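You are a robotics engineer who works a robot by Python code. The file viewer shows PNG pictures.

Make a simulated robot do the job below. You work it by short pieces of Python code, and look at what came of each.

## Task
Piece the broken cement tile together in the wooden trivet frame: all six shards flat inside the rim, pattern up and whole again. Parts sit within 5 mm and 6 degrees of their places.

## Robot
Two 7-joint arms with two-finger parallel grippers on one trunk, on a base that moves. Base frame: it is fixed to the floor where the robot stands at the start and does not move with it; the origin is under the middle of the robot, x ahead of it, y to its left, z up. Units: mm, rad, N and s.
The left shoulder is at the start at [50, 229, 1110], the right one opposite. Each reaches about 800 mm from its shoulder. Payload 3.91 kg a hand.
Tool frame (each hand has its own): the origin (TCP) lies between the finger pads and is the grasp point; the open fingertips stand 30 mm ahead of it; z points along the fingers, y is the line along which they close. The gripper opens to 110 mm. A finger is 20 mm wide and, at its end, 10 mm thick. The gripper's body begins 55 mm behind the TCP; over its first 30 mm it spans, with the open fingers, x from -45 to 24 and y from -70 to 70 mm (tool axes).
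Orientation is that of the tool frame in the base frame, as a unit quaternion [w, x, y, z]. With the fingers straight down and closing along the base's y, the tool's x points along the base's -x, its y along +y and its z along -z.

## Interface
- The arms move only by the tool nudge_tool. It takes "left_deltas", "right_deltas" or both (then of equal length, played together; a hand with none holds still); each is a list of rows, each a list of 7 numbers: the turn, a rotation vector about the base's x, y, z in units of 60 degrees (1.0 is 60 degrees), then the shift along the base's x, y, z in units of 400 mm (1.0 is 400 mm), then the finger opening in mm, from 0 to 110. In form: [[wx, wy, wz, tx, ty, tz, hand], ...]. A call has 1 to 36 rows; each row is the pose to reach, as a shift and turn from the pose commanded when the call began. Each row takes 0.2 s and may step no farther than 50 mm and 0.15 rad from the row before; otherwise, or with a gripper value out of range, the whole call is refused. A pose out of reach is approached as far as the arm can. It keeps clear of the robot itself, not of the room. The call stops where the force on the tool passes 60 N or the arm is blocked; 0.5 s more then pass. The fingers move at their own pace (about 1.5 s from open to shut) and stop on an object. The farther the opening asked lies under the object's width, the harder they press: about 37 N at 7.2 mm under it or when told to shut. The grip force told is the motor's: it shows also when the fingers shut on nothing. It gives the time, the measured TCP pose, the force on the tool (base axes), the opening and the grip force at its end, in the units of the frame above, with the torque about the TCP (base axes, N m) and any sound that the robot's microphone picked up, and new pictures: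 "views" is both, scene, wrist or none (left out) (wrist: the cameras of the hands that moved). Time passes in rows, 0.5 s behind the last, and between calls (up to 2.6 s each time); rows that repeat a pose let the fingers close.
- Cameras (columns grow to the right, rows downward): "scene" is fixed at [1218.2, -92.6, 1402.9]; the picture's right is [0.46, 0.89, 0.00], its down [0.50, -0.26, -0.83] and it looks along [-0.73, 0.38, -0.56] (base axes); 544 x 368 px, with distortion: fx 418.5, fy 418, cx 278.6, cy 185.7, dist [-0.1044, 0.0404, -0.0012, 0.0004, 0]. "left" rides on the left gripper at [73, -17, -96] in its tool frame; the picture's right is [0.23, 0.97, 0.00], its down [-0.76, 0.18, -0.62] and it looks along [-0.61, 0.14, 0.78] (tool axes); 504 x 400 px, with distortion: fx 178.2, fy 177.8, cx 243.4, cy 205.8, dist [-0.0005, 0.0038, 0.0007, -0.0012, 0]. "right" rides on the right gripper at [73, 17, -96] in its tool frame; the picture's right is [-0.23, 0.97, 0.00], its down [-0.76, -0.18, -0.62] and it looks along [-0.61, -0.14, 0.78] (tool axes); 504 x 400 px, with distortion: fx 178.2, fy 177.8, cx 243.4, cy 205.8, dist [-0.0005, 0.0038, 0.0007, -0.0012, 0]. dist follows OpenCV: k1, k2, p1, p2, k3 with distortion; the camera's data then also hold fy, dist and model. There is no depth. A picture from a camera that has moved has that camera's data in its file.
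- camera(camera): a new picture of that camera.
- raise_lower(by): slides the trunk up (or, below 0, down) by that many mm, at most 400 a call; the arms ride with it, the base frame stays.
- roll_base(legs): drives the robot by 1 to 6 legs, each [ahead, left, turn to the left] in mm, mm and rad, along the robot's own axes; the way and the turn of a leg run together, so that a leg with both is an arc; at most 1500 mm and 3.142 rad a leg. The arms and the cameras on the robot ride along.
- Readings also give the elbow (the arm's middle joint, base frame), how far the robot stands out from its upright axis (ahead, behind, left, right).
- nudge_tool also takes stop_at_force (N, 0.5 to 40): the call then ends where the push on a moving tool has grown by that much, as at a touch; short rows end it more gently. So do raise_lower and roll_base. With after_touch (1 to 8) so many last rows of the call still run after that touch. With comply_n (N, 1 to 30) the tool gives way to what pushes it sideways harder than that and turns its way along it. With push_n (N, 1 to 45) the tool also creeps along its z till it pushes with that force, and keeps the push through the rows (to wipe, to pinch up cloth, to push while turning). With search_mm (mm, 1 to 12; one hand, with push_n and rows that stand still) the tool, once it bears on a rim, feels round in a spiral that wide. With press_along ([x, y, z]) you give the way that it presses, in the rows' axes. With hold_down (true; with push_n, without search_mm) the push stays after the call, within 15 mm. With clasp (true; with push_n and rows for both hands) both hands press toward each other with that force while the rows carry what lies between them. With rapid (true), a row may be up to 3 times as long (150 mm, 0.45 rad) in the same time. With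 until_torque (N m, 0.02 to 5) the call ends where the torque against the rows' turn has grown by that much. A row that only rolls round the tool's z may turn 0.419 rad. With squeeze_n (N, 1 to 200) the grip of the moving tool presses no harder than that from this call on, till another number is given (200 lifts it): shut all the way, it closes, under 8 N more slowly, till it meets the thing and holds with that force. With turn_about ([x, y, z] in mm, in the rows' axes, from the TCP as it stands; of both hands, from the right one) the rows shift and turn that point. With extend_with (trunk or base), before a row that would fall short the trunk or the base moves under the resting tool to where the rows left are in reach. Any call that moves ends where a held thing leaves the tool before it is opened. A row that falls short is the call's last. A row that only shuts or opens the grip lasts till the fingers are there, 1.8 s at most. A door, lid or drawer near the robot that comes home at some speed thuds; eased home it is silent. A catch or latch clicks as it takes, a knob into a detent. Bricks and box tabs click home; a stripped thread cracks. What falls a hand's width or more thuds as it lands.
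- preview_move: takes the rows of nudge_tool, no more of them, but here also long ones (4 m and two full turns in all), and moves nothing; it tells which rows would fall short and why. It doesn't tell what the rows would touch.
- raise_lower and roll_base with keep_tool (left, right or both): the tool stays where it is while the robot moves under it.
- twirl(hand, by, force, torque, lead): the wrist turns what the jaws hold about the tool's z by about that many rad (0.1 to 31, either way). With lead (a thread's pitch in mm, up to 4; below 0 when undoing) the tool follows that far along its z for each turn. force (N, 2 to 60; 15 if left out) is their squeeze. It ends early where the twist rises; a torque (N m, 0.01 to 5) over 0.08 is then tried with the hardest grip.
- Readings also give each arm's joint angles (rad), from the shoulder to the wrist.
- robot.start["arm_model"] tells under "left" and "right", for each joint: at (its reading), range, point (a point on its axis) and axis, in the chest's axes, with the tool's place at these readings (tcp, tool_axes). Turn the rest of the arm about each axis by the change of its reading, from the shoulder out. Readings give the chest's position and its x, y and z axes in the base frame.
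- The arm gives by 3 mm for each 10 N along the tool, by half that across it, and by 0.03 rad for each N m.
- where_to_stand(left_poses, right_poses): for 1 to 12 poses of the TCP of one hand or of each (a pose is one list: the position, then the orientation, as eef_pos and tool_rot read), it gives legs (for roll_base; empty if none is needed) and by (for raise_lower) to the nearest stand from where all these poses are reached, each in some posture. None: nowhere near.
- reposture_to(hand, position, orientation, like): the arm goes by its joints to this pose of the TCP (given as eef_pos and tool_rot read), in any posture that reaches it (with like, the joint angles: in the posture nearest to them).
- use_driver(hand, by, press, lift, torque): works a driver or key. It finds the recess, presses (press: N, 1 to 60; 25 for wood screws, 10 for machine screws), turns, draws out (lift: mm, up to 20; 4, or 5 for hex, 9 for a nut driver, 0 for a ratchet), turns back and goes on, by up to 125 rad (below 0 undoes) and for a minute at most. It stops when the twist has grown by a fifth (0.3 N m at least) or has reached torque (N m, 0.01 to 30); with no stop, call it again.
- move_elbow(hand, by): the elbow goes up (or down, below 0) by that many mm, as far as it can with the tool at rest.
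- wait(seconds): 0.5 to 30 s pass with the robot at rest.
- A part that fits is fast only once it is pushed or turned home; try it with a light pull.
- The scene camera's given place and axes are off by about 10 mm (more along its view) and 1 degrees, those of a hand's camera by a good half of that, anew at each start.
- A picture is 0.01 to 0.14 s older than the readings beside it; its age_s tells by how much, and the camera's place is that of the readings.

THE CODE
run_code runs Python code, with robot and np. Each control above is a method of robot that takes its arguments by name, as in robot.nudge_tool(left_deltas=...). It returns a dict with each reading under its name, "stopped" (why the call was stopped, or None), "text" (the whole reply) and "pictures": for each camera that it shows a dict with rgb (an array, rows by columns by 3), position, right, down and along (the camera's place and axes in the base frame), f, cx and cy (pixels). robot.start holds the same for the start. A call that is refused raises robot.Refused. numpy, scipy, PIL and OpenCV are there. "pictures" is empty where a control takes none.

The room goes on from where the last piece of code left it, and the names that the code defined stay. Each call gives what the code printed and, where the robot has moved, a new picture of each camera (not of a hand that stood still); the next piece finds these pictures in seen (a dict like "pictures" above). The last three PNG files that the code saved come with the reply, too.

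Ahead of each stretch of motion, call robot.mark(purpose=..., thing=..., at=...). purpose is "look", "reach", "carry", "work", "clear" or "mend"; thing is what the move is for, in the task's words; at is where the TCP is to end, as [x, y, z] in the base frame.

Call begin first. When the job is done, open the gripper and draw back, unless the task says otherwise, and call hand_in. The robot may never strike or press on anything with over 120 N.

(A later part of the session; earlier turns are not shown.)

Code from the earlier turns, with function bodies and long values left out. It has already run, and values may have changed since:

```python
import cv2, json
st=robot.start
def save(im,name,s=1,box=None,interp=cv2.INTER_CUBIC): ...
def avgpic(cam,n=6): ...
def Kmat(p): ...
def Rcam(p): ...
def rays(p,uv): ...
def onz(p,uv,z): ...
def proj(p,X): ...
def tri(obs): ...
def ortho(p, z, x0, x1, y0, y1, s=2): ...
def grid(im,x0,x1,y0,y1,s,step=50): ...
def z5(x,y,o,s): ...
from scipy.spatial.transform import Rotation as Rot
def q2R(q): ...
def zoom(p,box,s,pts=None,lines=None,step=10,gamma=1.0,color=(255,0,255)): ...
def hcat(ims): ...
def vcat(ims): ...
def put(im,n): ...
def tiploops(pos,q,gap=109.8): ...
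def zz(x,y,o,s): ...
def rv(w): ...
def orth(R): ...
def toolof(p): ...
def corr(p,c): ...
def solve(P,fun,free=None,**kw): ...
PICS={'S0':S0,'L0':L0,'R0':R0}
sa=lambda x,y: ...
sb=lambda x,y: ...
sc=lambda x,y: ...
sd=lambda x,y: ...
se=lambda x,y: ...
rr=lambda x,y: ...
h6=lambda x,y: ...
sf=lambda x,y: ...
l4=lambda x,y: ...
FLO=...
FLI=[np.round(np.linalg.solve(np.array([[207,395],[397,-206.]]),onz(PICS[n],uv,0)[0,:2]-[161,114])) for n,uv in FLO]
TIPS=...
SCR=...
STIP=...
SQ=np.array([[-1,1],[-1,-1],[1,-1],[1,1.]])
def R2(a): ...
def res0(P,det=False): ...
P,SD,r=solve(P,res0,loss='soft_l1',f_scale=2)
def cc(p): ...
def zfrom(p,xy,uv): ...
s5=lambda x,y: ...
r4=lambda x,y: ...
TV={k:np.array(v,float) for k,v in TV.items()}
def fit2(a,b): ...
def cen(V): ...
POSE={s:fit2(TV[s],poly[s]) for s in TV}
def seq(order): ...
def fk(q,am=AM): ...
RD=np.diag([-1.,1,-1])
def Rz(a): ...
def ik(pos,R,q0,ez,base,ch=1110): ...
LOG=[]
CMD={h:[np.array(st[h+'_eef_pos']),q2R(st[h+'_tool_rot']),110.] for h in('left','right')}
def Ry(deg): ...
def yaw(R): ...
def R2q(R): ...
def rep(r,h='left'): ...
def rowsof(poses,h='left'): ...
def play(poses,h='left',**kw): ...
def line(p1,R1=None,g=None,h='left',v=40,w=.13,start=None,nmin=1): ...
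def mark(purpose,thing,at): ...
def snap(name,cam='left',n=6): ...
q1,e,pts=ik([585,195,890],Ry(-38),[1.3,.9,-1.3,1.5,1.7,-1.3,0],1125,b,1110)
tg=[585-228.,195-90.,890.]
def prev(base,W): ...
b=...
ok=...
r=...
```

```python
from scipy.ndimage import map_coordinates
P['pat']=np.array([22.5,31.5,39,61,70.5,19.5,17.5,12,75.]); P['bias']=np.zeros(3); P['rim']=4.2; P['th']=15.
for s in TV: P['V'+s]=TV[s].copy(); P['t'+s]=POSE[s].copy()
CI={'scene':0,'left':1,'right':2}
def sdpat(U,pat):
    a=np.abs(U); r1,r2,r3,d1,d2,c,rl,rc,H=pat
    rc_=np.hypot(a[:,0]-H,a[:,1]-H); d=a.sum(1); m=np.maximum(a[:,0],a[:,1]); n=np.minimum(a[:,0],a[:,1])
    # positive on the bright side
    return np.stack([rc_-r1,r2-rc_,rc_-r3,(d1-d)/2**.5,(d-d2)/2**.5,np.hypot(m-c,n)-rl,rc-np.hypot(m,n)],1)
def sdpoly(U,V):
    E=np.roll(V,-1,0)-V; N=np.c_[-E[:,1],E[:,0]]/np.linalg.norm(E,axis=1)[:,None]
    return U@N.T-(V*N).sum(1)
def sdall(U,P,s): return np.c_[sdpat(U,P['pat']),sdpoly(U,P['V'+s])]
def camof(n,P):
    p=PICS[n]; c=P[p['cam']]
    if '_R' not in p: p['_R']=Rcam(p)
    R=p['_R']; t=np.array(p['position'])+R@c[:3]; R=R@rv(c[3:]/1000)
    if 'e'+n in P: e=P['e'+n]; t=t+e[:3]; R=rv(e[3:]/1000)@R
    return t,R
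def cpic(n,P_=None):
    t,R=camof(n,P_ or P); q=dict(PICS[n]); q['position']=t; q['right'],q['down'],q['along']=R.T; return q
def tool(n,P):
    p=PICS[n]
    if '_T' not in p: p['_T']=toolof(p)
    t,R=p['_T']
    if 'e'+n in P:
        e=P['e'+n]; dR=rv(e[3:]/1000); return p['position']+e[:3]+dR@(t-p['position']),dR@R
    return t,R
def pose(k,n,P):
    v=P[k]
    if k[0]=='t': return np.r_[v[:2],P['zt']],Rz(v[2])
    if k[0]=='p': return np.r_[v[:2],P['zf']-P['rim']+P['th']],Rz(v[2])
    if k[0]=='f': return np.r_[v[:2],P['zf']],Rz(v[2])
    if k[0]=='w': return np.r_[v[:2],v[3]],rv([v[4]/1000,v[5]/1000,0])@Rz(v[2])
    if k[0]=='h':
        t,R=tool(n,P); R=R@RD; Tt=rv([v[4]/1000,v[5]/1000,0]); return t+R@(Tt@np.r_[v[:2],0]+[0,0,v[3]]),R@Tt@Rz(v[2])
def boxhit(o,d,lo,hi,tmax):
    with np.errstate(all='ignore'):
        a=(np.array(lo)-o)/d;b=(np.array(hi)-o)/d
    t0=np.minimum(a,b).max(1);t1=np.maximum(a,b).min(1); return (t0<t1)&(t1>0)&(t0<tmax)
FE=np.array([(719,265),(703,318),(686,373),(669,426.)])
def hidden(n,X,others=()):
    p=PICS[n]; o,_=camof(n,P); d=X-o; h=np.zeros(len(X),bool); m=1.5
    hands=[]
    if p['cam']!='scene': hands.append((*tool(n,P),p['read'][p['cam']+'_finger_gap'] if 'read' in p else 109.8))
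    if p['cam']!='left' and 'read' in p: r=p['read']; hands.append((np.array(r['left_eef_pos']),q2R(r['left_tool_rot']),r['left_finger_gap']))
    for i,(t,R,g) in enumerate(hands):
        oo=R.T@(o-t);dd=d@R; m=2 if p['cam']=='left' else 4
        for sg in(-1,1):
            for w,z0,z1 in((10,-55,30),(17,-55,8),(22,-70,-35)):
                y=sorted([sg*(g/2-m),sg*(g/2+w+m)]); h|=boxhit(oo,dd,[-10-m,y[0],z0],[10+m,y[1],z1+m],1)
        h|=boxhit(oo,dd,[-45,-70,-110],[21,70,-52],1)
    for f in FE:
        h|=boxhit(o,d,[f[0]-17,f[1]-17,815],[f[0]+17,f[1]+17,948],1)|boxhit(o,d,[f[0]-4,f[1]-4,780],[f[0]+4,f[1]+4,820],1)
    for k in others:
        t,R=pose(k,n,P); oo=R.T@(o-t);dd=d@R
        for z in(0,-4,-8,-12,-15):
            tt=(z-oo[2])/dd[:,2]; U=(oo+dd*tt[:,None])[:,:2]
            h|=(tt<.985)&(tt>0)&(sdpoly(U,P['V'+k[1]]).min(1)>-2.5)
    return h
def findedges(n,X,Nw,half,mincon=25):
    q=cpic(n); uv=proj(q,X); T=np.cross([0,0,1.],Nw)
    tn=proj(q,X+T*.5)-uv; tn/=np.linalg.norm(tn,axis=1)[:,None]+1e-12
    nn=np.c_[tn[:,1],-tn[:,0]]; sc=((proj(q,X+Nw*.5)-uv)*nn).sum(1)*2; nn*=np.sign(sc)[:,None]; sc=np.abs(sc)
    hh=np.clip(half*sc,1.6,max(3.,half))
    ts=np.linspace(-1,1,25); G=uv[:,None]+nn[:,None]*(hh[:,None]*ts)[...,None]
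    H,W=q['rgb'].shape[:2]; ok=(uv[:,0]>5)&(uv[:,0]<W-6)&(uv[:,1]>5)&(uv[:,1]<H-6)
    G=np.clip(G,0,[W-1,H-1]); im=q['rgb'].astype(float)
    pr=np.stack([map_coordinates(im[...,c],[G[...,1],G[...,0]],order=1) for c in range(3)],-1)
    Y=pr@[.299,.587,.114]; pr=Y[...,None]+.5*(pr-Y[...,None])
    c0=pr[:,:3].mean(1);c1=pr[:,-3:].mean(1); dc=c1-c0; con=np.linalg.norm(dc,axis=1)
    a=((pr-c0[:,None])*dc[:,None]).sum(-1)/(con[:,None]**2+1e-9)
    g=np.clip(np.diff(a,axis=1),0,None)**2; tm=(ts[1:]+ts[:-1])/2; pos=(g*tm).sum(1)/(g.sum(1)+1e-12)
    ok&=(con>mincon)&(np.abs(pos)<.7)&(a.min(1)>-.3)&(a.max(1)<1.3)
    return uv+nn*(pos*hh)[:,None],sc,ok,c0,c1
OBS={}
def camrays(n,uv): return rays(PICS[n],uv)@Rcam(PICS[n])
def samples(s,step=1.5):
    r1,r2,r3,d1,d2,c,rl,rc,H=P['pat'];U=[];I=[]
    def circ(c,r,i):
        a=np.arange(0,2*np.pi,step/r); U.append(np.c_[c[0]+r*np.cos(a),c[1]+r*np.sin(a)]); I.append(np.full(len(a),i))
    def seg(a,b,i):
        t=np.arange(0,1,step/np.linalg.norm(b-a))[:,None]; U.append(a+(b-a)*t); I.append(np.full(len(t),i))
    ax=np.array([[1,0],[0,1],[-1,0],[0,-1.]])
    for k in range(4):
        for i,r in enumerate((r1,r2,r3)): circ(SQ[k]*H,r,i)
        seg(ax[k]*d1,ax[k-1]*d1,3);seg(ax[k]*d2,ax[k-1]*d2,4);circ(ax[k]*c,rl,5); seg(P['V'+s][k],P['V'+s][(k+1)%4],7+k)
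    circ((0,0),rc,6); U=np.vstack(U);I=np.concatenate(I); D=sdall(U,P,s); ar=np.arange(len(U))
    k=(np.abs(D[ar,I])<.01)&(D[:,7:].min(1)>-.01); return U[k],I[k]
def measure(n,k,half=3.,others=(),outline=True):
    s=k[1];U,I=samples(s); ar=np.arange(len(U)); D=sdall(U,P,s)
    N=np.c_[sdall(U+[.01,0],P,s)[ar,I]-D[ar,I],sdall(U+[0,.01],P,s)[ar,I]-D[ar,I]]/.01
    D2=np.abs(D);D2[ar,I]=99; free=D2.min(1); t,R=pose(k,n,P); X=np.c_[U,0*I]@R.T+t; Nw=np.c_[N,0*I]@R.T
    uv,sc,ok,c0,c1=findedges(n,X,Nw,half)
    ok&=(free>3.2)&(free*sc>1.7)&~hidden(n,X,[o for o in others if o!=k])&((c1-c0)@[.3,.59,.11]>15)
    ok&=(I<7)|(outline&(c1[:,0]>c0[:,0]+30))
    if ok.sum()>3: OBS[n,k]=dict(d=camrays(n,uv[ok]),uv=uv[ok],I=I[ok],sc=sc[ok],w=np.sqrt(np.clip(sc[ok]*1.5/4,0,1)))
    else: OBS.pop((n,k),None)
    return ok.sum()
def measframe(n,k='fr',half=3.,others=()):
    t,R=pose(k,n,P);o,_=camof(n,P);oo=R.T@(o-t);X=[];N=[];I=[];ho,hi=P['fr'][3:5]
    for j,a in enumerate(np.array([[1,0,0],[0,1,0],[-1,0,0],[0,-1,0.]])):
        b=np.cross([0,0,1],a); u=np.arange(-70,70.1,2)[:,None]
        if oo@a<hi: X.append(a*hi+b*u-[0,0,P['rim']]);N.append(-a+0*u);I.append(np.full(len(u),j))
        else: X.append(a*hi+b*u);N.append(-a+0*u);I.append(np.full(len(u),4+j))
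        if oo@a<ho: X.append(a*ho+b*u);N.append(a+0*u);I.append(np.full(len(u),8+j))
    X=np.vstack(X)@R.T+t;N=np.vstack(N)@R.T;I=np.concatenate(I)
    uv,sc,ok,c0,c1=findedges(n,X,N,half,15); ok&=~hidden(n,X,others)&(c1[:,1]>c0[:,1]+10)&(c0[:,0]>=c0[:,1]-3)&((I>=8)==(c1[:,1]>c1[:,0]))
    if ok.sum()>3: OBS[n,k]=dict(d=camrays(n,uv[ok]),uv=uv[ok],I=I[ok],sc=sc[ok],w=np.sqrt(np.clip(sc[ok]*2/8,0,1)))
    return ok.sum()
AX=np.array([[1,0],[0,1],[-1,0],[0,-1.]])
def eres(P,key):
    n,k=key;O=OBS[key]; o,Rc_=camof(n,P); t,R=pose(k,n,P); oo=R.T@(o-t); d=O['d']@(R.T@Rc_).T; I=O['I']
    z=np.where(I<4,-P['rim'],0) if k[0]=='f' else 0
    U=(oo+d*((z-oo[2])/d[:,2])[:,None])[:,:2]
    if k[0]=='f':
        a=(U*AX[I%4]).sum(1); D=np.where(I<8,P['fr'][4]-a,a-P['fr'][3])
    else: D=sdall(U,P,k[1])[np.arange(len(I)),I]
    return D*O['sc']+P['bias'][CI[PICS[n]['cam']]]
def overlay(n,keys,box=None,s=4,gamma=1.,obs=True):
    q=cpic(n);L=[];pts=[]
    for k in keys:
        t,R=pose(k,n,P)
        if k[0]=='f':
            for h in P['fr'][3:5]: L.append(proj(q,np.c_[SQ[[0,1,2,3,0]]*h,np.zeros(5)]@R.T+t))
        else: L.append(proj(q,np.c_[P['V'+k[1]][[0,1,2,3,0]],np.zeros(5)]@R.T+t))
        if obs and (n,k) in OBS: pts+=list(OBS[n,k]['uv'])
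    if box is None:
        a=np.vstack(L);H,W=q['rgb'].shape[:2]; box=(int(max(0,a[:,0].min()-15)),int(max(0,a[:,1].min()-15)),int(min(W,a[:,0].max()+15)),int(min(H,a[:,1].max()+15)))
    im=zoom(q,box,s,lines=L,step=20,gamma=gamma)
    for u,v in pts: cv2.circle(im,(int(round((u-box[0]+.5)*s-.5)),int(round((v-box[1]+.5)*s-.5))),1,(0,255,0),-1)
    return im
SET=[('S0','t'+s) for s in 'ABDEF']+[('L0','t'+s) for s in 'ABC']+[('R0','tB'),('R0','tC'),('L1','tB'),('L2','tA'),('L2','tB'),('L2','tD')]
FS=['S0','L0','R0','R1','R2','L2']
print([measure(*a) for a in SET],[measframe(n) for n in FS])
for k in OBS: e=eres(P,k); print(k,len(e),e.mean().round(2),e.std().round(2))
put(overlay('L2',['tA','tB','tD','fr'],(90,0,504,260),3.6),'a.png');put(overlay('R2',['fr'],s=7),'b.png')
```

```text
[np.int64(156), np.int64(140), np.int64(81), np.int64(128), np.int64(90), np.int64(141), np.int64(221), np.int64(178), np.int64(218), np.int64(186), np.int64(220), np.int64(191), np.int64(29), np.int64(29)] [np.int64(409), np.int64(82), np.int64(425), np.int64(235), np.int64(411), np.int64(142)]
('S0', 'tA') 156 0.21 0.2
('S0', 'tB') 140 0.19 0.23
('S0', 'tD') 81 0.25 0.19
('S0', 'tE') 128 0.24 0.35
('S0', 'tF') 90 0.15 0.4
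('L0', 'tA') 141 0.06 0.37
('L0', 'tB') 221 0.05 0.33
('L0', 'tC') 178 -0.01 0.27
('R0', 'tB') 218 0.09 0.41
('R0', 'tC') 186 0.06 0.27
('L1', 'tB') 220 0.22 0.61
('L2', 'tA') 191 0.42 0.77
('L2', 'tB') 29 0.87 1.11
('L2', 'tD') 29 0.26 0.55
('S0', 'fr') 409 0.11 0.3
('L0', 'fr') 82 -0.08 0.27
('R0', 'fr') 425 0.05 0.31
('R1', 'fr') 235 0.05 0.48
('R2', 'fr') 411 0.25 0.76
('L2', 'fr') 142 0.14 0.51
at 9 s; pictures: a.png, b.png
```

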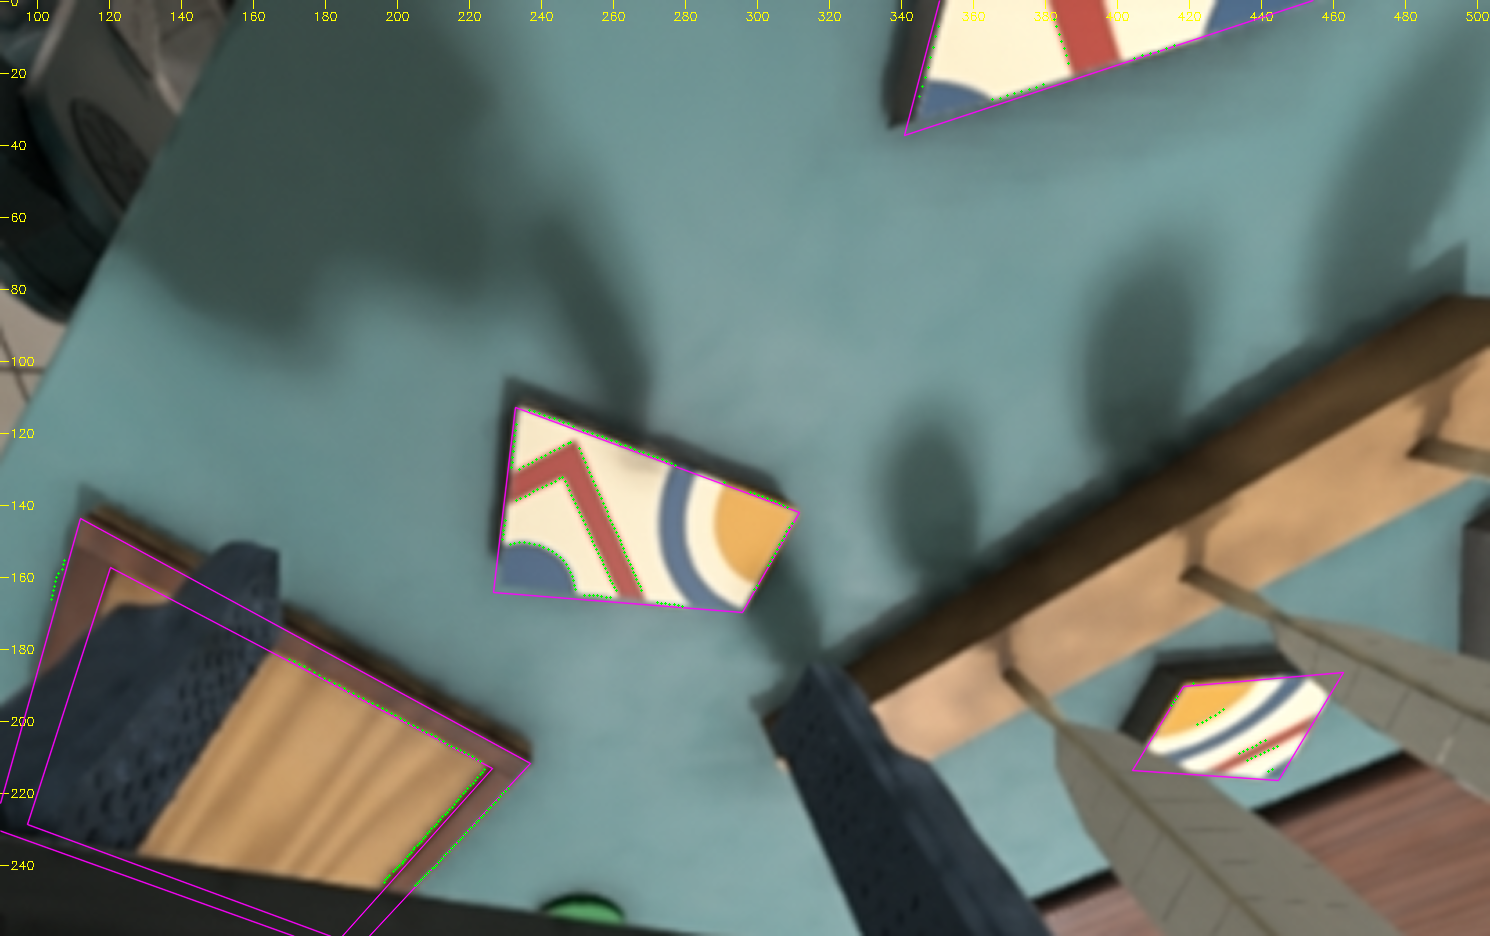

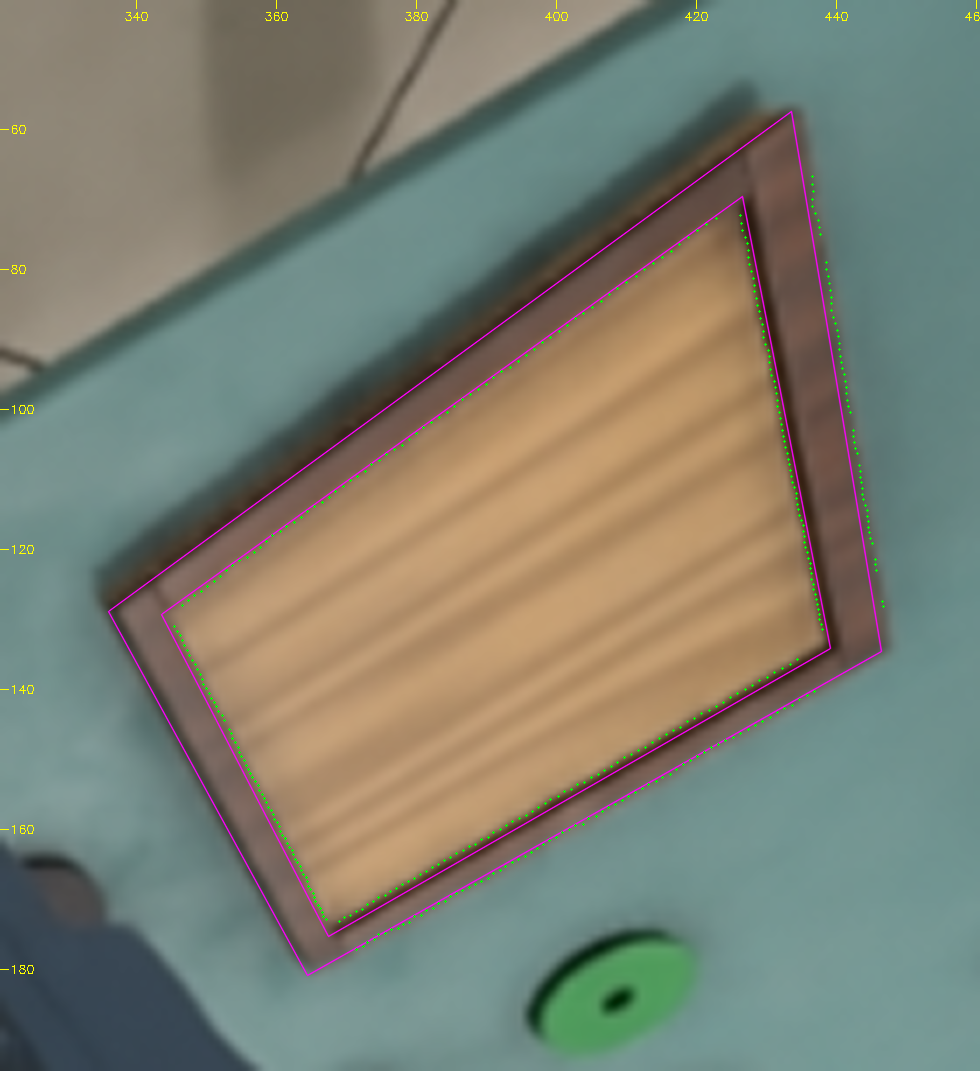

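```python
def tileview(n,k,s=4,ext=90):
    t,R=pose(k,n,P); g=np.arange(-ext,ext,1/s); U,V=np.meshgrid(g,-g)
    uv=proj(cpic(n),np.c_[U.ravel(),V.ravel(),0*U.ravel()]@R.T+t).astype(np.float32)
    im=cv2.remap(PICS[n]['rgb'],uv[:,0].reshape(U.shape),uv[:,1].reshape(U.shape),cv2.INTER_CUBIC)
    m=sdpoly(np.c_[U.ravel(),V.ravel()],P['V'+k[1]]).min(1).reshape(U.shape)>0 if k[0]!='f' else None
    return im,m
out=np.zeros((720,720,3),np.uint8)
for n,k in [('L2','tA'),('R0','tB'),('L0','tC'),('S0','tD'),('S0','tE'),('S0','tF')]:
    im,m=tileview(n,k); out[m]=im[m]
put(out,'a.png')
t,R=pose('tA','L2',P); rr_=np.arange(18,48,1.); uv=proj(cpic('L2'),np.c_[-75+rr_*.8,-75+rr_*.6,0*rr_]@R.T+t)
print([(int(a),int(b)) for a,b in zip(rr_,map_coordinates(PICS['L2']['rgb'][...,2].astype(float),uv.T[::-1],order=1))])
```

```text
[(18, 97), (19, 97), (20, 97), (21, 97), (22, 97), (23, 97), (24, 99), (25, 106), (26, 126), (27, 165), (28, 194), (29, 208), (30, 212), (31, 213), (32, 213), (33, 214), (34, 217), (35, 205), (36, 175), (37, 147), (38, 139), (39, 144), (40, 144), (41, 143), (42, 139), (43, 140), (44, 156), (45, 192), (46, 211), (47, 213)]
at 9 s; pictures: a.png
```

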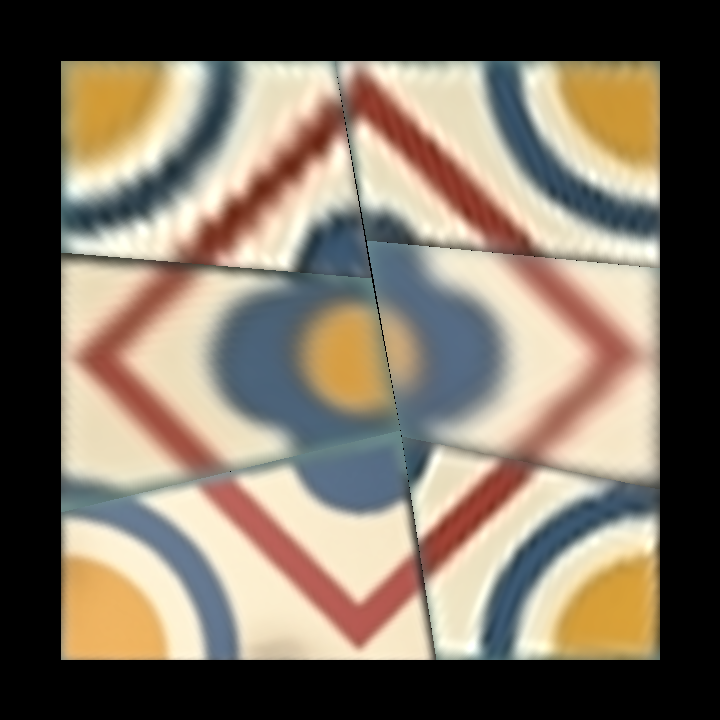

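```python
import time
P['pat']=np.array([27,36,44.5,61.5,71.5,19.5,18,14.5,75.])
P['cr']=np.array([6.3,-.17, -19.9,.241, 20.7,-.084, -16.9,-.206, 30.1,-.095, .4,.2])
def derive(P):
    c=P['cr'];H=P['pat'][8]-c[11];ic=c[10]
    def hl(a,b,sg,main=False):
        n=np.array([1,-b]) if main else np.array([-b,1]); L=np.linalg.norm(n); return (sg*n/L,sg*a/L+ic)
    W_,E_,S_,N_=[(np.array(n,float),-H) for n in((1,0),(-1,0),(0,1),(0,-1))]
    M=lambda sg:hl(c[0],c[1],sg,True); X=lambda i,sg:hl(c[2*i],c[2*i+1],sg)
    for s,E in {'A':[S_,M(-1),X(1,-1),W_],'B':[W_,X(1,1),M(-1),X(2,-1)],'F':[W_,X(2,1),M(-1),N_],'D':[E_,X(3,-1),M(1),S_],'C':[E_,X(4,-1),M(1),X(3,1)],'E':[N_,M(1),X(4,1),E_]}.items():
        P['V'+s]=np.array([np.linalg.solve([E[i-1][0],E[i][0]],[E[i-1][1],E[i][1]]) for i in range(4)])
    return P
derive(P)
ESD=np.array([.4,.4,.4,1.5,1.5,1.5])
def fixres(P):
    C={n:cpic(n,P) for n in('S0','L0','R0')}; r=[np.r_[P['scene']/[8,8,14,14,14,14],P['left']/[5,5,8,8,8,8],P['right']/[5,5,8,8,8,8]]]
    l=P['lat']; T={n:tool(n,P) for n in('L0','R0')}; s=P['scr']; Q={n:([],[],[]) for n in C}
    def add(n,X,uv,sd): Q[n][0].append(X);Q[n][1].append(uv);Q[n][2].append(sd)
    for (n,uv),ij in zip(FLO,FLI): add(n,np.r_[l[:2]+R2(l[2])@(ij*[1,-1])*l[3],0],uv,.4)
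    for n,a,uv in TIPS: add(n,T[n][0]+T[n][1]@[a[0]/10*P['tipw'],a[1]*54.9,30],uv,.6)
    for n,i,uv in SCR: add(n,T[n][0]+T[n][1]@[s[0],[-s[3],-s[2],s[2],s[3]][i],s[1]],uv,.4)
    for n,sg,uv in STIP: add('S0',T[n][0]+T[n][1]@[-9.5,sg*59.5,30],uv,.8)
    for n,(X,uv,sd) in Q.items(): r.append(((proj(C[n],X)-uv)/np.array(sd)[:,None]).ravel())
    return np.concatenate(r)
PRI={}
def ba(free,keys=None,iters=4,fix=True):
    global P
    keys=list(keys if keys is not None else OBS); sz={k:np.size(P[k]) for k in free}; off=dict(zip(free,np.cumsum([0]+[sz[k] for k in free])))
    blocks=[]
    for key in keys:
        n,k=key; dep={k,'e'+n,PICS[n]['cam'],'bias','pat','cr','zt','zf','rim','th'}|({'fr'} if k[0]=='f' else set())
        blocks.append((lambda P,key=key:eres(P,key)*OBS[key]['w']/.4,dep,True))
    if fix: blocks.append((fixres,{'scene','left','right','lat','scr','tipw','eL0','eR0'},True))
    for k in free:
        if k[0]=='e': blocks.append((lambda P,k=k:P[k]/ESD,{k},False))
    for k,(f,dep) in PRI.items():
        if dep&set(free): blocks.append((f,dep,False))
    N=sum(sz.values())
    for it in range(iters):
        r0=[f(P) for f,_,_ in blocks]; J=[np.zeros((len(r),N)) for r in r0]
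        for k in free:
            for i in range(sz[k]):
                Q=dict(P); v=np.array(P[k],float); v.reshape(-1)[i]+=1e-4; Q[k]=v if v.ndim else float(v)
                if k in('cr','pat'): derive(Q)
                for j,(f,dep,_) in enumerate(blocks):
                    if k in dep: J[j][:,off[k]+i]=(f(Q)-r0[j])/1e-4
        w=np.concatenate([1/np.sqrt(1+(r/1.2)**2) if b[2] else np.ones(len(r)) for r,b in zip(r0,blocks)])
        Jw=np.vstack(J)*w[:,None]; A=Jw.T@Jw+1e-4*np.eye(N); dx=-np.linalg.solve(A,Jw.T@(np.concatenate(r0)*w))
        for k in free: P[k]=P[k]+(dx[off[k]:off[k]+sz[k]] if np.ndim(P[k]) else dx[off[k]])
        derive(P)
    sd=np.sqrt(np.diag(np.linalg.inv(A))); return {k:sd[off[k]:off[k]+sz[k]] for k in free}
for n in('L0','R0','L1','L2','R1','R2'): P['e'+n]=np.zeros(6)
GLOB=['scene','left','right','lat','scr','tipw','zt','zf','rim','pat','cr','bias']
def allfree(): return GLOB+sorted({k for n,k in OBS})+sorted({'e'+n for n,k in OBS if 'e'+n in P})
t0=time.time()
for it in range(2):
    [measure(*a) for a in SET];[measframe(n) for n in FS]; sd=ba(allfree(),iters=3)
np.set_printoptions(precision=3)
for k in sd: print(k,np.round(P[k],3),sd[k].round(2))
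for k in OBS: e=eres(P,k); print(k,len(e),e.mean().round(2),e.std().round(2),end='; ')
print(time.time()-t0)
put(overlay('L2',['tA'],s=10),'a.png')
```

```text
scene [  5.136  11.56   10.337   1.005 -17.79   -4.997] [1.54 1.34 1.46 1.19 1.51 1.45]
left [-0.373 -0.473  9.942 -1.468  6.469 -0.639] [0.23 0.3  0.44 1.69 1.32 1.15]
right [ 4.648 -1.894 -3.753 -6.237  5.176  2.251] [0.27 0.31 0.47 1.63 1.21 1.14]
lat [169.147 121.572   1.091 444.328] [1.35 1.2  0.   0.42]
scr [ 22.557 -62.271  25.12   45.788] [0.58 0.47 0.27 0.48]
tipw 9.752 [0.22]
zt 773.676 [0.59]
zf 771.138 [0.74]
rim 1.849 [0.8]
pat [26.63  35.58  44.4   59.511 71.214 19.493 17.487 13.26  74.158] [0.95 0.96 0.94 0.29 0.29 0.45 0.33 0.26 0.76]
cr [  6.038  -0.172 -21.067   0.211  19.061  -0.077 -17.4    -0.208  30.879  -0.111   0.263  -0.032] [0.4  0.01 0.38 0.01 0.52 0.01 1.75 0.04 1.16 0.02 0.19 0.71]
bias [0.008 0.117 0.07 ] [0.05 0.06 0.06]
fr [641.23   22.856   0.503  88.901  74.766] [0.6  0.46 0.   0.32 0.25]
tA [618.986 160.248  -2.331] [0.55 0.44 0.  ]
tB [535.746 389.649   1.142] [0.61 0.51 0.  ]
tC [541.043 547.336  -1.943] [0.85 0.71 0.01]
tD [840.687 431.114  -1.913] [1.1  1.62 0.02]
tE [736.854 445.446   0.387] [1.42 0.97 0.01]
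tF [757.764 552.771  -0.058] [1.71 1.51 0.02]
eL0 [-0.178  0.094 -0.432 -0.731  0.409 -0.059] [0.35 0.34 0.34 1.02 1.21 1.06]
eL1 [ 0.1    0.018  0.058 -0.16  -0.317 -0.219] [0.37 0.36 0.37 1.26 1.25 1.24]
eL2 [-0.187 -0.393  0.255 -0.101 -0.129  1.073] [0.34 0.34 0.32 1.14 1.17 1.18]
eR0 [ 0.261  0.373  0.078  1.645 -0.576 -0.002] [0.36 0.35 0.33 1.01 1.12 1.16]
eR1 [-0.052 -0.005 -0.005  0.17   0.04   0.292] [0.39 0.39 0.39 1.18 1.21 1.19]
eR2 [ 0.05  -0.095  0.084  0.05  -0.09  -0.879] [0.37 0.38 0.38 1.06 1.16 1.25]
('S0', 'tA') 225 0.01 0.11; ('S0', 'tB') 121 -0.0 0.13; ('S0', 'tD') 168 0.0 0.12; ('S0', 'tE') 212 0.02 0.1; ('S0', 'tF') 187 -0.02 0.13; ('L0', 'tA') 210 -0.01 0.1; ('L0', 'tB') 198 -0.01 0.12; ('L0', 'tC') 172 -0.02 0.11; ('R0', 'tB') 199 -0.03 0.11; ('R0', 'tC') 167 -0.03 0.09; ('L1', 'tB') 210 -0.03 0.16; ('L2', 'tA') 269 0.02 0.07; ('L2', 'tB') 27 0.0 0.07; ('L2', 'tD') 45 -0.1 0.15; ('S0', 'fr') 421 -0.0 0.14; ('L0', 'fr') 77 0.12 0.17; ('R0', 'fr') 426 0.03 0.22; ('R1', 'fr') 235 -0.02 0.19; ('R2', 'fr') 425 0.05 0.18; ('L2', 'fr') 146 0.01 0.19; 0.7555241584777832
at 9 s; pictures: a.png
```

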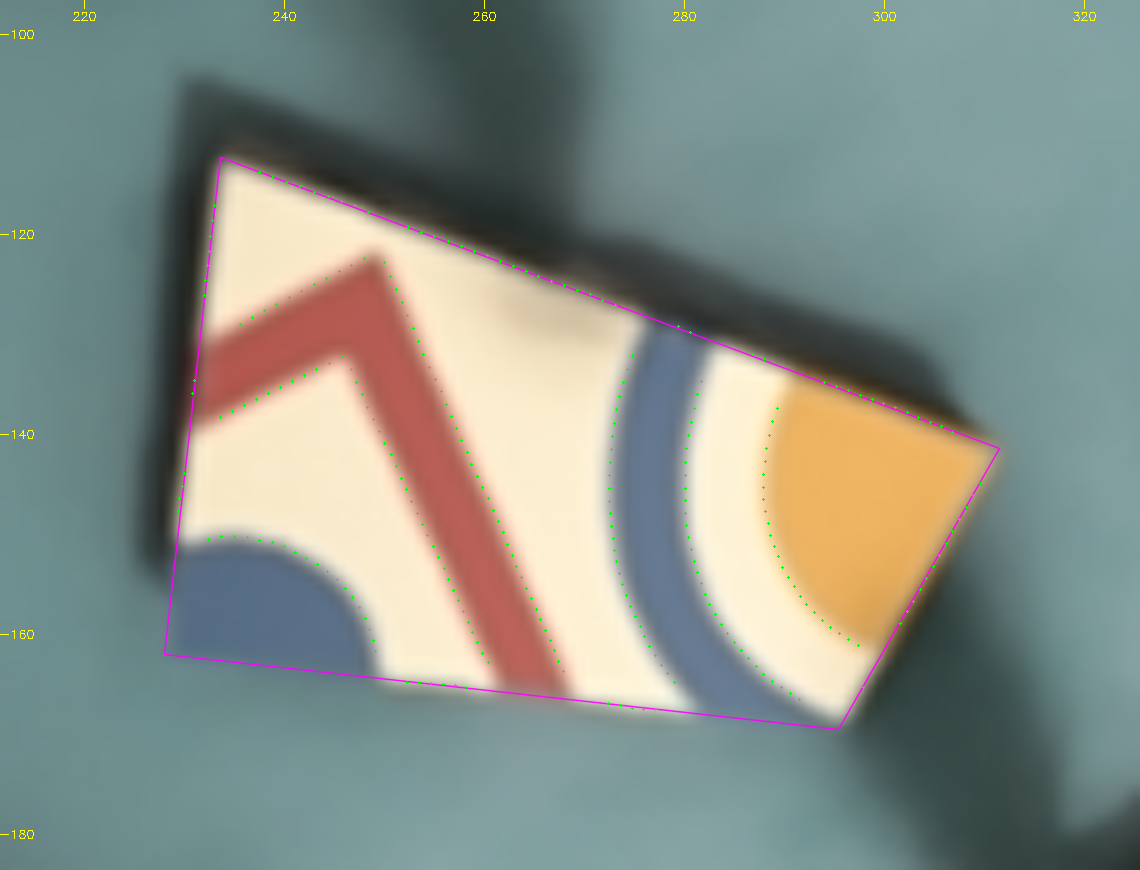

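```python
t1,R1_=toolof(PICS['L1']);t2,R2_=toolof(PICS['L2']); dR=R2_@R1_.T
print(Rot.from_matrix(dR).as_rotvec()*1000,Rot.from_matrix(R1_@Ry(-38).T).as_rotvec()*1000)
CMD['left']=[t2+dR@(np.array([357,105,890.])-t1),Ry(yaw(dR@Ry(-38))),110.]
def grasp(s,edges,psi0,shift=6,depth=8):
    V=P['V'+s];E=np.roll(V,-1,0)-V;N=np.c_[-E[:,1],E[:,0]]/np.linalg.norm(E,axis=1)[:,None]; a,b=edges
    d=N[a]-N[b];d/=np.linalg.norm(d); wide=N[a]+N[b];wide/=np.linalg.norm(wide)
    c=cen(V)-wide*shift; D=sdpoly(c[None],V)[0]; c=c+d*(D[b]-D[a])/2/(d@N[a]); D=sdpoly((c+wide*10)[None],V)[0]; w=(D[a]+D[b])/(d@N[a])
    for e,sg in((a,-1),(b,1)): print(' edge',e,'len %.1f'%np.linalg.norm(E[e]),'finger centre at %.1f'%((c+sg*d*w/2-V[e])@E[e]/np.linalg.norm(E[e])))
    v=P['t'+s]; psi=np.degrees(v[2]+np.arctan2(d[1],d[0]))-90; psi+=180*np.round((psi0-psi)/180)
    return np.r_[v[:2]+R2(v[2])@c,P['zt']+30-depth],psi,w
g,psi,w=grasp('A',(1,3),-38); print(g,psi,w)
mark('reach','long corner shard',g)
play(line(g+[0,0,32],Ry(psi),110,v=30)+[(g+[0,0,z],Ry(psi),110) for z in(17,6,0)])
def where(n):
    t,R=toolof(PICS[n]); c=PICS[n]['cmd']; print(n,'tool',t,'err',t-c[0],'rot err mrad',(Rot.from_matrix(R@c[1].T).as_rotvec()*1000).round(1))
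def lsnap(n):
    snap(n); P['e'+n]=np.zeros(6); where(n)
lsnap('L3'); print(measure('L3','tA'),measframe('L3')); e=eres(P,('L3','tA'));print(e.mean(),e.std())
put(overlay('L3',['tA','fr'],(0,60,400,280),3.8),'a.png')
```

```text
[-0.377 -0.826 -4.088] [ 2.835 -0.035  0.155]
 edge 1 len 55.6 finger centre at 32.8
 edge 3 len 37.2 finger centre at 12.3
[607.124 213.788 795.676] -38.68981820776992 89.16583759571331
t 10.6 stop None pos [607.4, 214.0, 795.8] yaw -38.5 z [  -0.2    0.7 -100. ] F [0.8, 0.2, -0.5] T [-0.03, 0.0, -0.02] gap 109.8 0.0
   q [1.407, 0.66, -1.812, 1.976, 1.312, -1.318, 0.695] elbow [531.7, 492.8, 1067.6] chest [226.6, 89.3, 1114.3] {"left joints allow a turn about the tool's z of": [3.665, -2.443]}
L3 tool [608.217 213.488 796.305] err [ 1.093 -0.299  0.629] rot err mrad [4.7 2.1 1.8]
9 8
0.890957952992377 0.6540300279406747
at 11 s; pictures: scene, left, a.png
```

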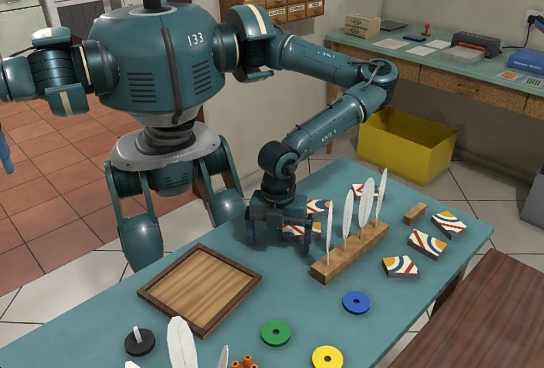

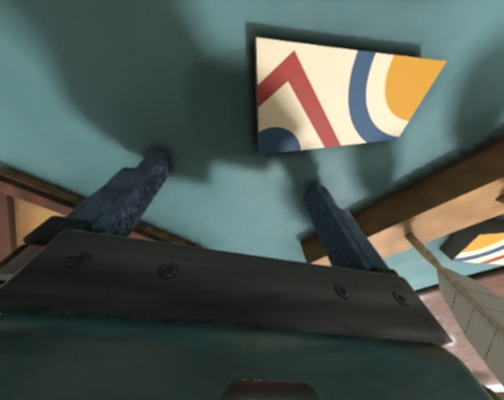

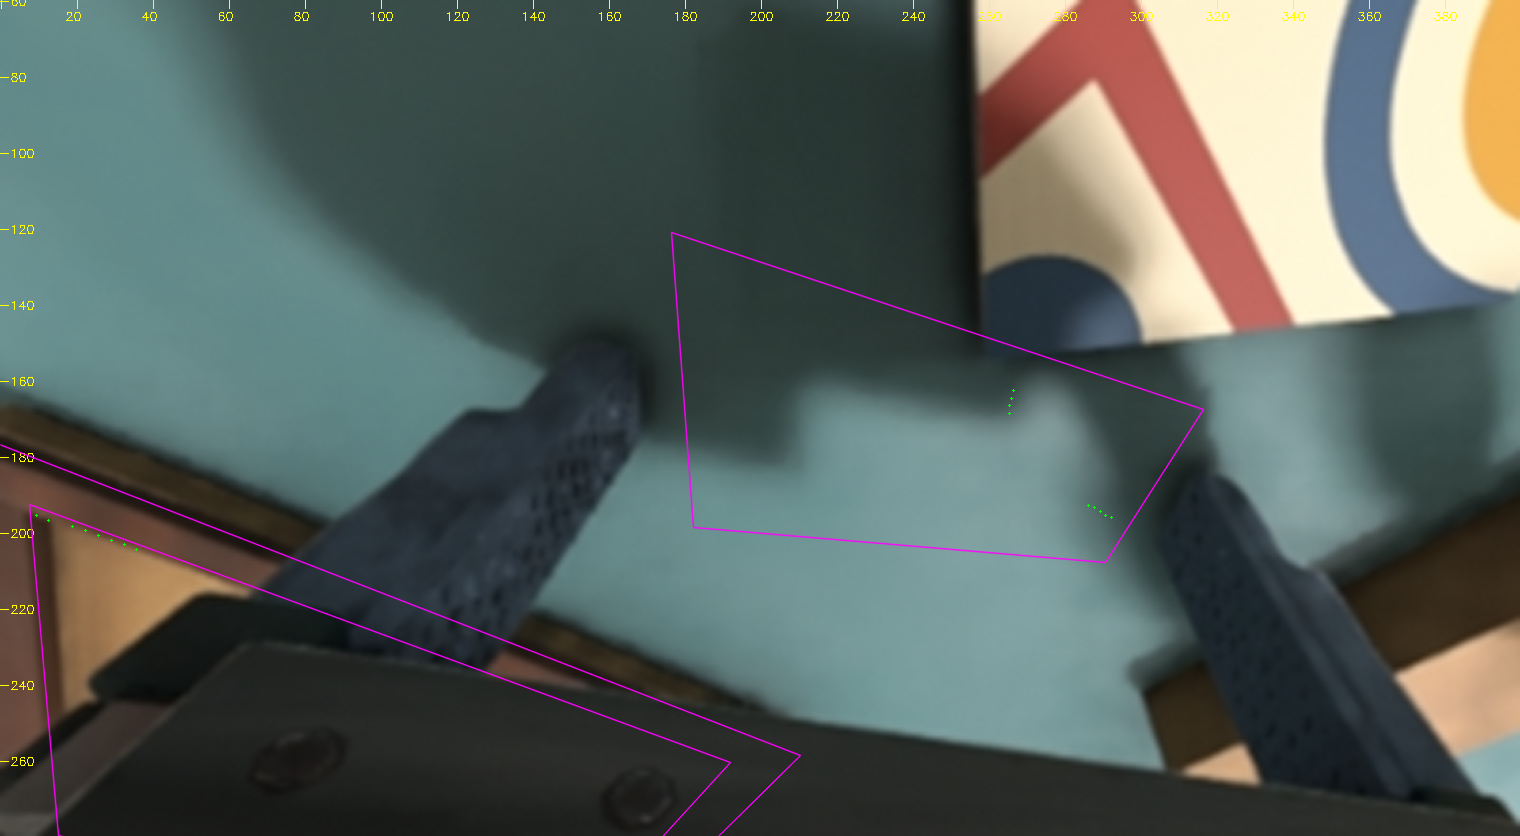

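```python
print(LOG[-1]['text'])
OBS.pop(('L3','tA'));OBS.pop(('L3','fr'))
X=onz(cpic('L3'),[(256,37),(446,60),(401,136),(258,153)],P['zt'])[:,:2]
P['tA2']=fit2(P['VA'][[1,0,3,2]],X); print(P['tA2'],np.degrees(P['tA2'][2]-P['tA'][2]))
for it in range(2): measure('L3','tA2'); ba(['tA2'],[('L3','tA2')],fix=False)
SET.append(('L3','tA2'))
c=cen(P['VA']); print(P['tA'][:2]+R2(P['tA'][2])@c,P['tA2'][:2]+R2(P['tA2'][2])@c)
sd=ba(allfree())
for k in('left','zt','pat','cr','bias','eL3'): print(k,np.round(P[k],3),sd[k].round(2))
e=eres(P,('L3','tA2'));print(e.mean(),e.std())
snap('S4','scene')
put(vcat([overlay(n,['tA','tA2','tB','tC','tD','tE','tF','fr'],(120,150,500,350),4,obs=False) for n in('S3','S4')]),'a.png')
put(overlay('L3',['tA2'],s=5),'b.png')
```

```text
clock: 10.6
left_eef_pos: [607.4, 214.0, 795.8]
left_tool_rot: [-0.002, 0.33, 0.944, 0.003]
left_contact_force: [0.8, 0.2, -0.5]
left_wrist_torque: [-0.03, 0.0, -0.02]
left_finger_gap: 109.8
left_grasp_force: 0.0
left_joint angles: [1.407, 0.66, -1.812, 1.976, 1.312, -1.318, 0.695]
left_elbow: [531.7, 492.8, 1067.6]
right_eef_pos: [530.6, -290.5, 1077.2]
right_tool_rot: [0.0, 0.0, 1.0, 0.0]
right_contact_force: [-0.5, -0.4, -0.6]
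right_wrist_torque: [0.0, 0.0, -0.04]
right_finger_gap: 109.8
right_grasp_force: 0.0
right_joint angles: [2.107, 1.506, -1.566, 2.124, -1.234, 2.004, -2.447]
right_elbow: [310.9, -449.1, 1132.8]
left joints allow a turn about the tool's z of: [3.665, -2.443]
trunk travel left (down, up): [-334.0, 169.0]
robot x, y, heading: [225.4, 87.5, 0.0]
stands out: [434.0, 295.0, 468.0, 599.0]
chest position: [226.6, 89.3, 1114.3]
chest axes: [[1.0, -0.0017, 0.0], [0.0017, 1.0, 0.0], [0.0, 0.0, 1.0]]
[612.434 231.839  -2.097] 13.416952503833132
[600.639 215.288] [582.22  280.675]
left [-0.347 -0.489  9.942 -1.574  6.212 -0.755] [0.23 0.29 0.44 1.59 1.3  1.15]
zt 773.757 [0.53]
pat [26.941 35.895 44.81  59.679 71.553 19.64  17.689 13.342 74.559] [0.37 0.37 0.38 0.18 0.18 0.31 0.25 0.22 0.33]
cr [  6.132  -0.171 -21.06    0.214  19.07   -0.076 -17.333  -0.21   31.042  -0.112   0.393   0.351] [0.28 0.   0.18 0.   0.5  0.01 1.76 0.04 1.15 0.02 0.11 0.27]
bias [0.031 0.167 0.104] [0.04 0.04 0.05]
eL3 [-0.    -0.    -0.114 -0.538  0.532  0.   ] [0.4  0.4  0.3  1.41 1.45 1.5 ]
0.0006382685504479235 0.09792150047702274
at 11 s; pictures: a.png, b.png
```

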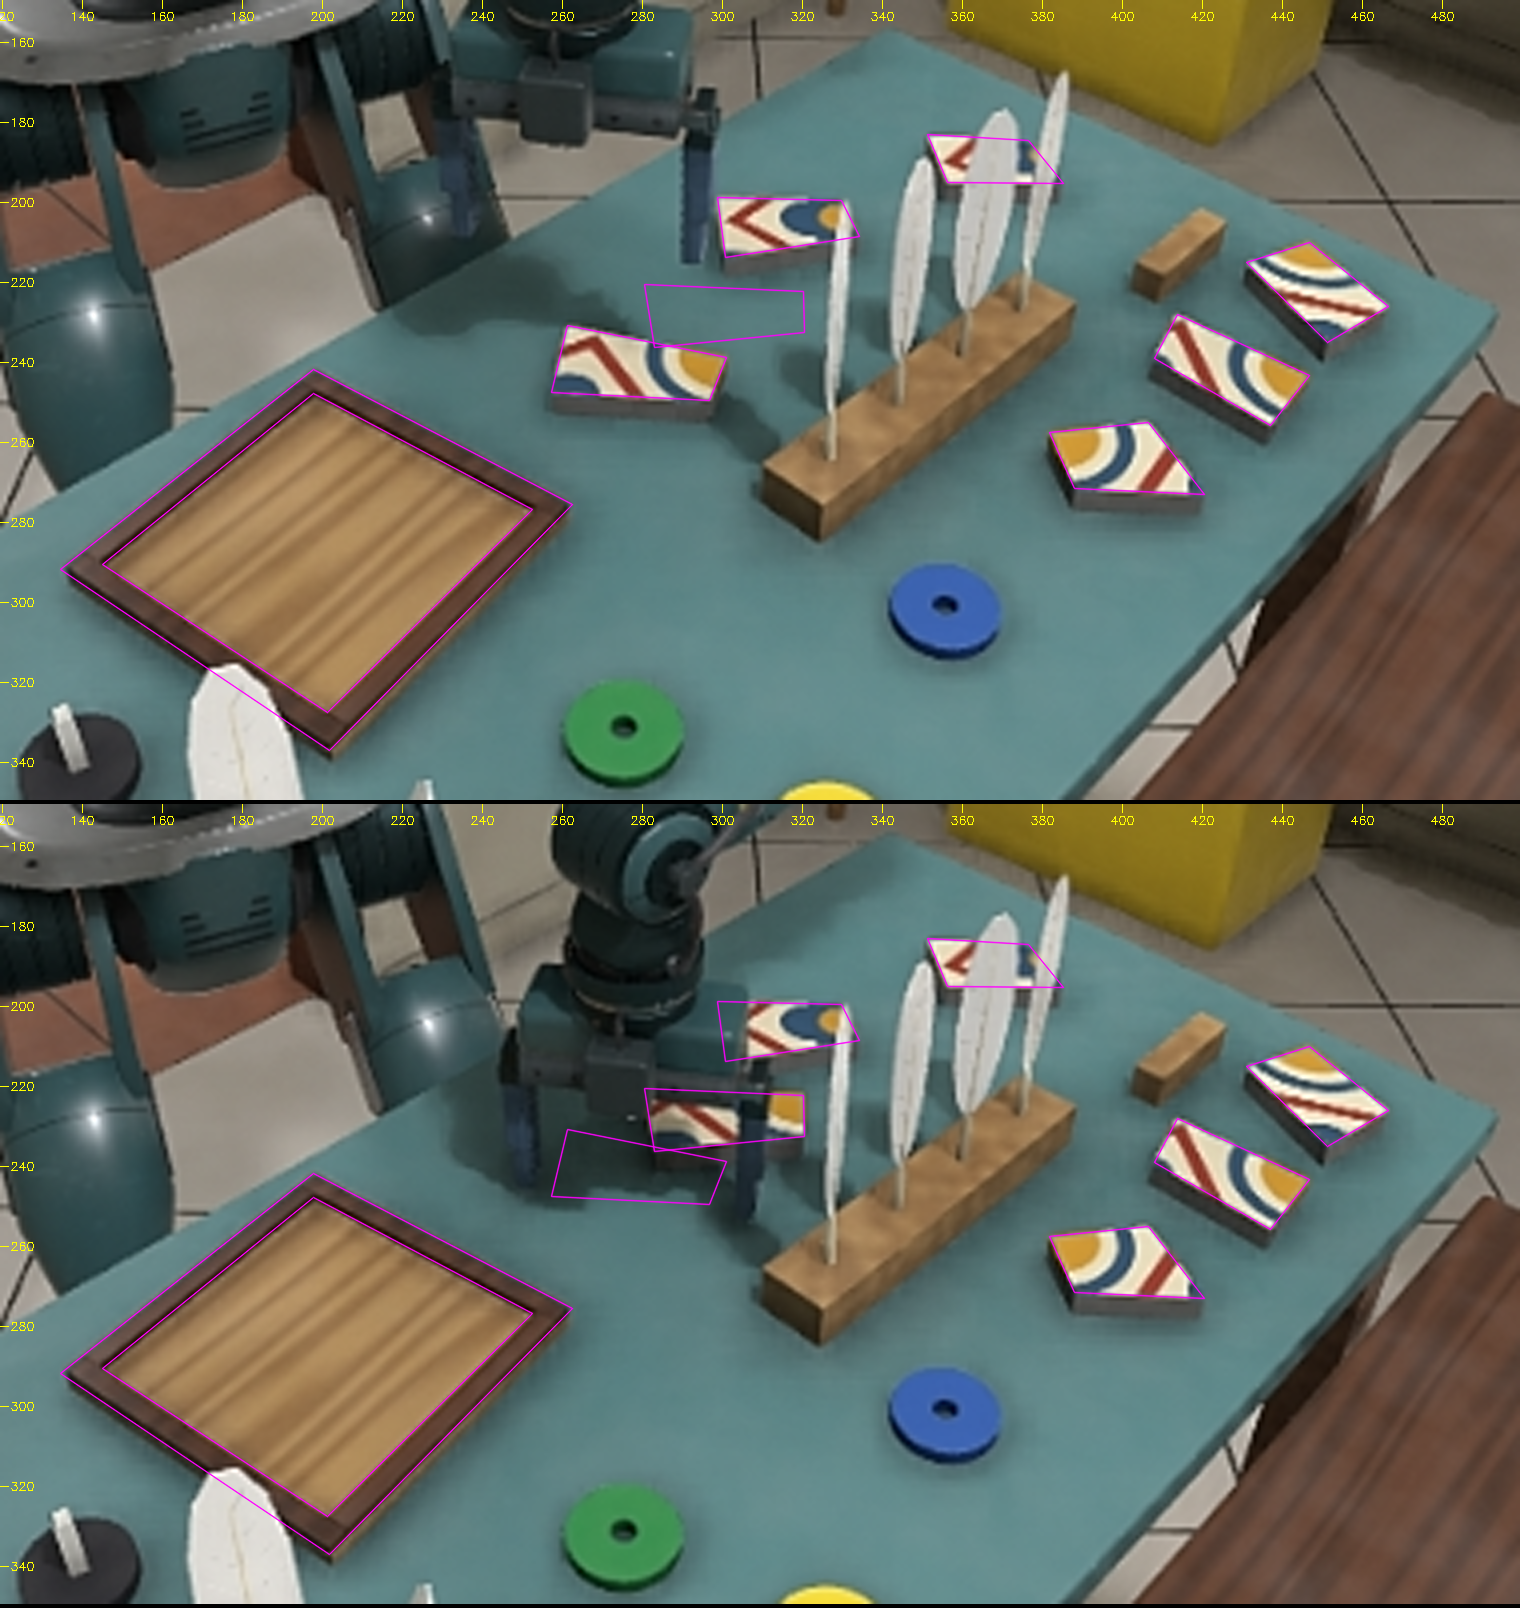

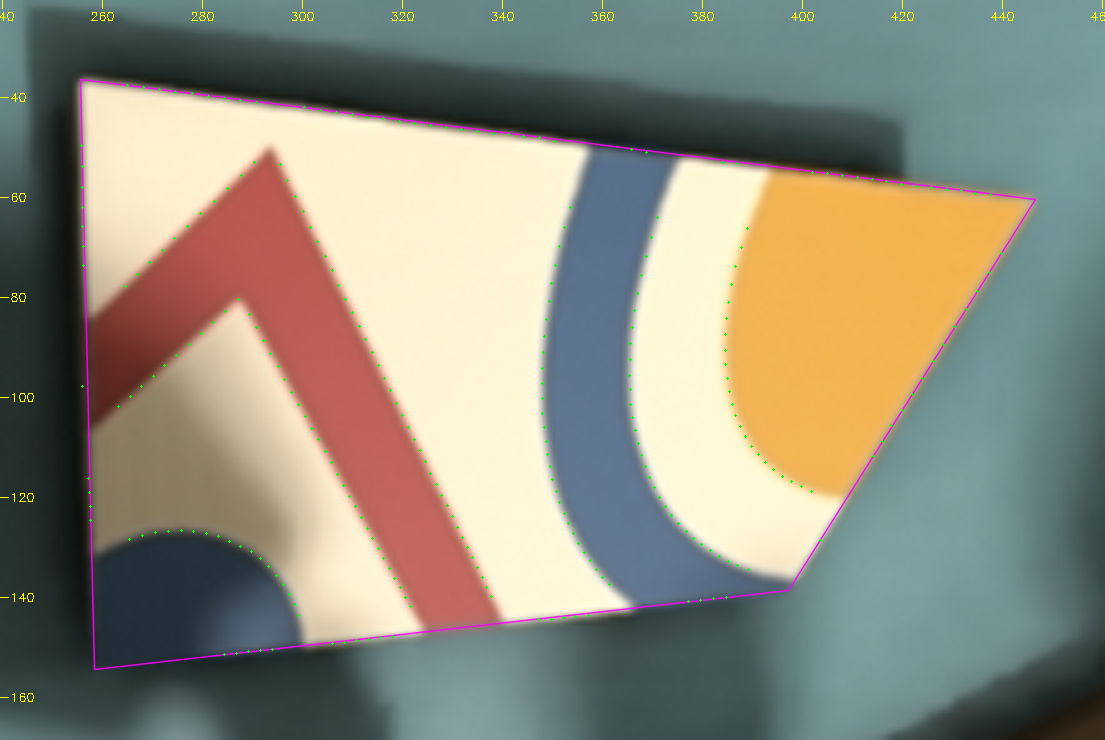

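```python
from scipy.ndimage import uniform_filter1d
def path(W,v=42,w=7.3,smooth=1.6,y0=None):
    # W: rows x,y,z,yaw(deg),gap,[speed mm/row]; corners are rounded in time
    p0,R0_,g0=CMD['left']; y=yaw(R0_) if y0 is None else y0; A=[np.r_[p0,y]];T=[0];G=[]
    for r in W:
        a=np.array(r[:4],float); sp=r[5] if len(r)>5 else v
        T.append(T[-1]+max(np.linalg.norm(a[:3]-A[-1][:3])/sp,abs(a[3]-A[-1][3])/w,1e-3));A.append(a);G.append(r[4])
    A=np.array(A);T=np.array(T); tt=np.arange(-smooth,T[-1]+smooth,.01)
    X=np.stack([uniform_filter1d(np.interp(tt,T,A[:,i]),int(smooth*100),mode='nearest') for i in range(4)],1)
    n=int(np.ceil(T[-1]+smooth)); ts=-smooth/2+(T[-1]+smooth)*np.arange(1,n+1)/n
    Y=np.stack([np.interp(ts,tt,X[:,i]) for i in range(4)],1); Y[-1]=A[-1]
    return [(a[:3],Ry(a[3]),float(G[min(len(G)-1,max(0,np.searchsorted(T,t)-1))])) for a,t in zip(Y,ts)]
FPTS=np.array([(f[0],f[1],z) for f in list(FE)+[(845,-54),(885,-125),(915,-12)] for z in np.arange(800,935,8)])
def clearance(poses,held=False,gap=None):
    o=[]
    for p,R,g in poses:
        g=gap or g; L=(FPTS-p)@R; m=1e9
        for lo,hi in [([-24,-75,-110],[24,75,-45]),([-45,-20,-100],[0,20,-55]),([-42,-42,-235],[42,42,-100]),([30,-45,-135],[108,5,-85]),([-10,-g/2-18,-55],[10,g/2+18,30])]+([([-50,-50,20],[50,50,38])] if held else []):
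            m=min(m,np.linalg.norm(np.maximum(np.maximum(lo-L,L-hi),0),axis=1).min())
        o.append(m-18)
    return np.round(o)
P['tA1']=P['tA']; 
for (n,k) in list(OBS):
    if k=='tA': OBS[n,'tA1']=OBS.pop((n,k))
OBS['L3','tA']=OBS.pop(('L3','tA2')); P['tA']=P.pop('tA2')
g,psi,w=grasp('A',(1,3),-38); print(g,psi,w)
g=g-[1.0,-.3,.6]; p0=CMD['left'][0]
ps=path([(*p0[:2],818,-38.7,110,16),(*g[:2],818,psi,110,30),(*g,psi,110,12)],smooth=1.2)
print(np.array([p[0] for p in ps]).round(1),clearance(ps))
mark('mend','long corner shard, at its new place',g)
play(ps); lsnap('L4'); print(measure('L4','tA')); e=eres(P,('L4','tA'));print(e.mean(),e.std())
put(overlay('L4',['tA'],(100,80,400,260),5),'a.png')
```

```text
edge 1 len 55.5 finger centre at 32.7
 edge 3 len 36.9 finger centre at 12.0
[588.721 280.441 795.757] -25.702797592976253 89.11169362575266
[[607.1 213.8 801.9]
 [606.1 217.4 815.2]
 [599.4 240.4 818. ]
 [591.4 268.1 817.8]
 [587.7 280.7 811.4]
 [587.7 280.7 800. ]
 [587.7 280.7 795.2]] [29. 30. 33. 37. 38. 38. 38.]
t 12.3 stop None pos [588.5, 281.2, 794.2] yaw -25.5 z [  -0.3    0.3 -100. ] F [-0.2, 0.2, 0.0] T [0.01, -0.03, 0.0] gap 109.8 0.0
   q [1.405, 0.894, -1.836, 2.094, 1.278, -1.293, 0.813] elbow [481.9, 548.8, 1074.5] chest [226.6, 89.4, 1113.9] {"left joints allow a turn about the tool's z of": [3.84, -2.269]}
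L4 tool [589.623 281.15  794.962] err [ 1.902  0.408 -0.195] rot err mrad [3.6 2.5 1.9]
265
-0.08026930533052762 0.8401483455912905
at 12 s; pictures: scene, left, a.png
```

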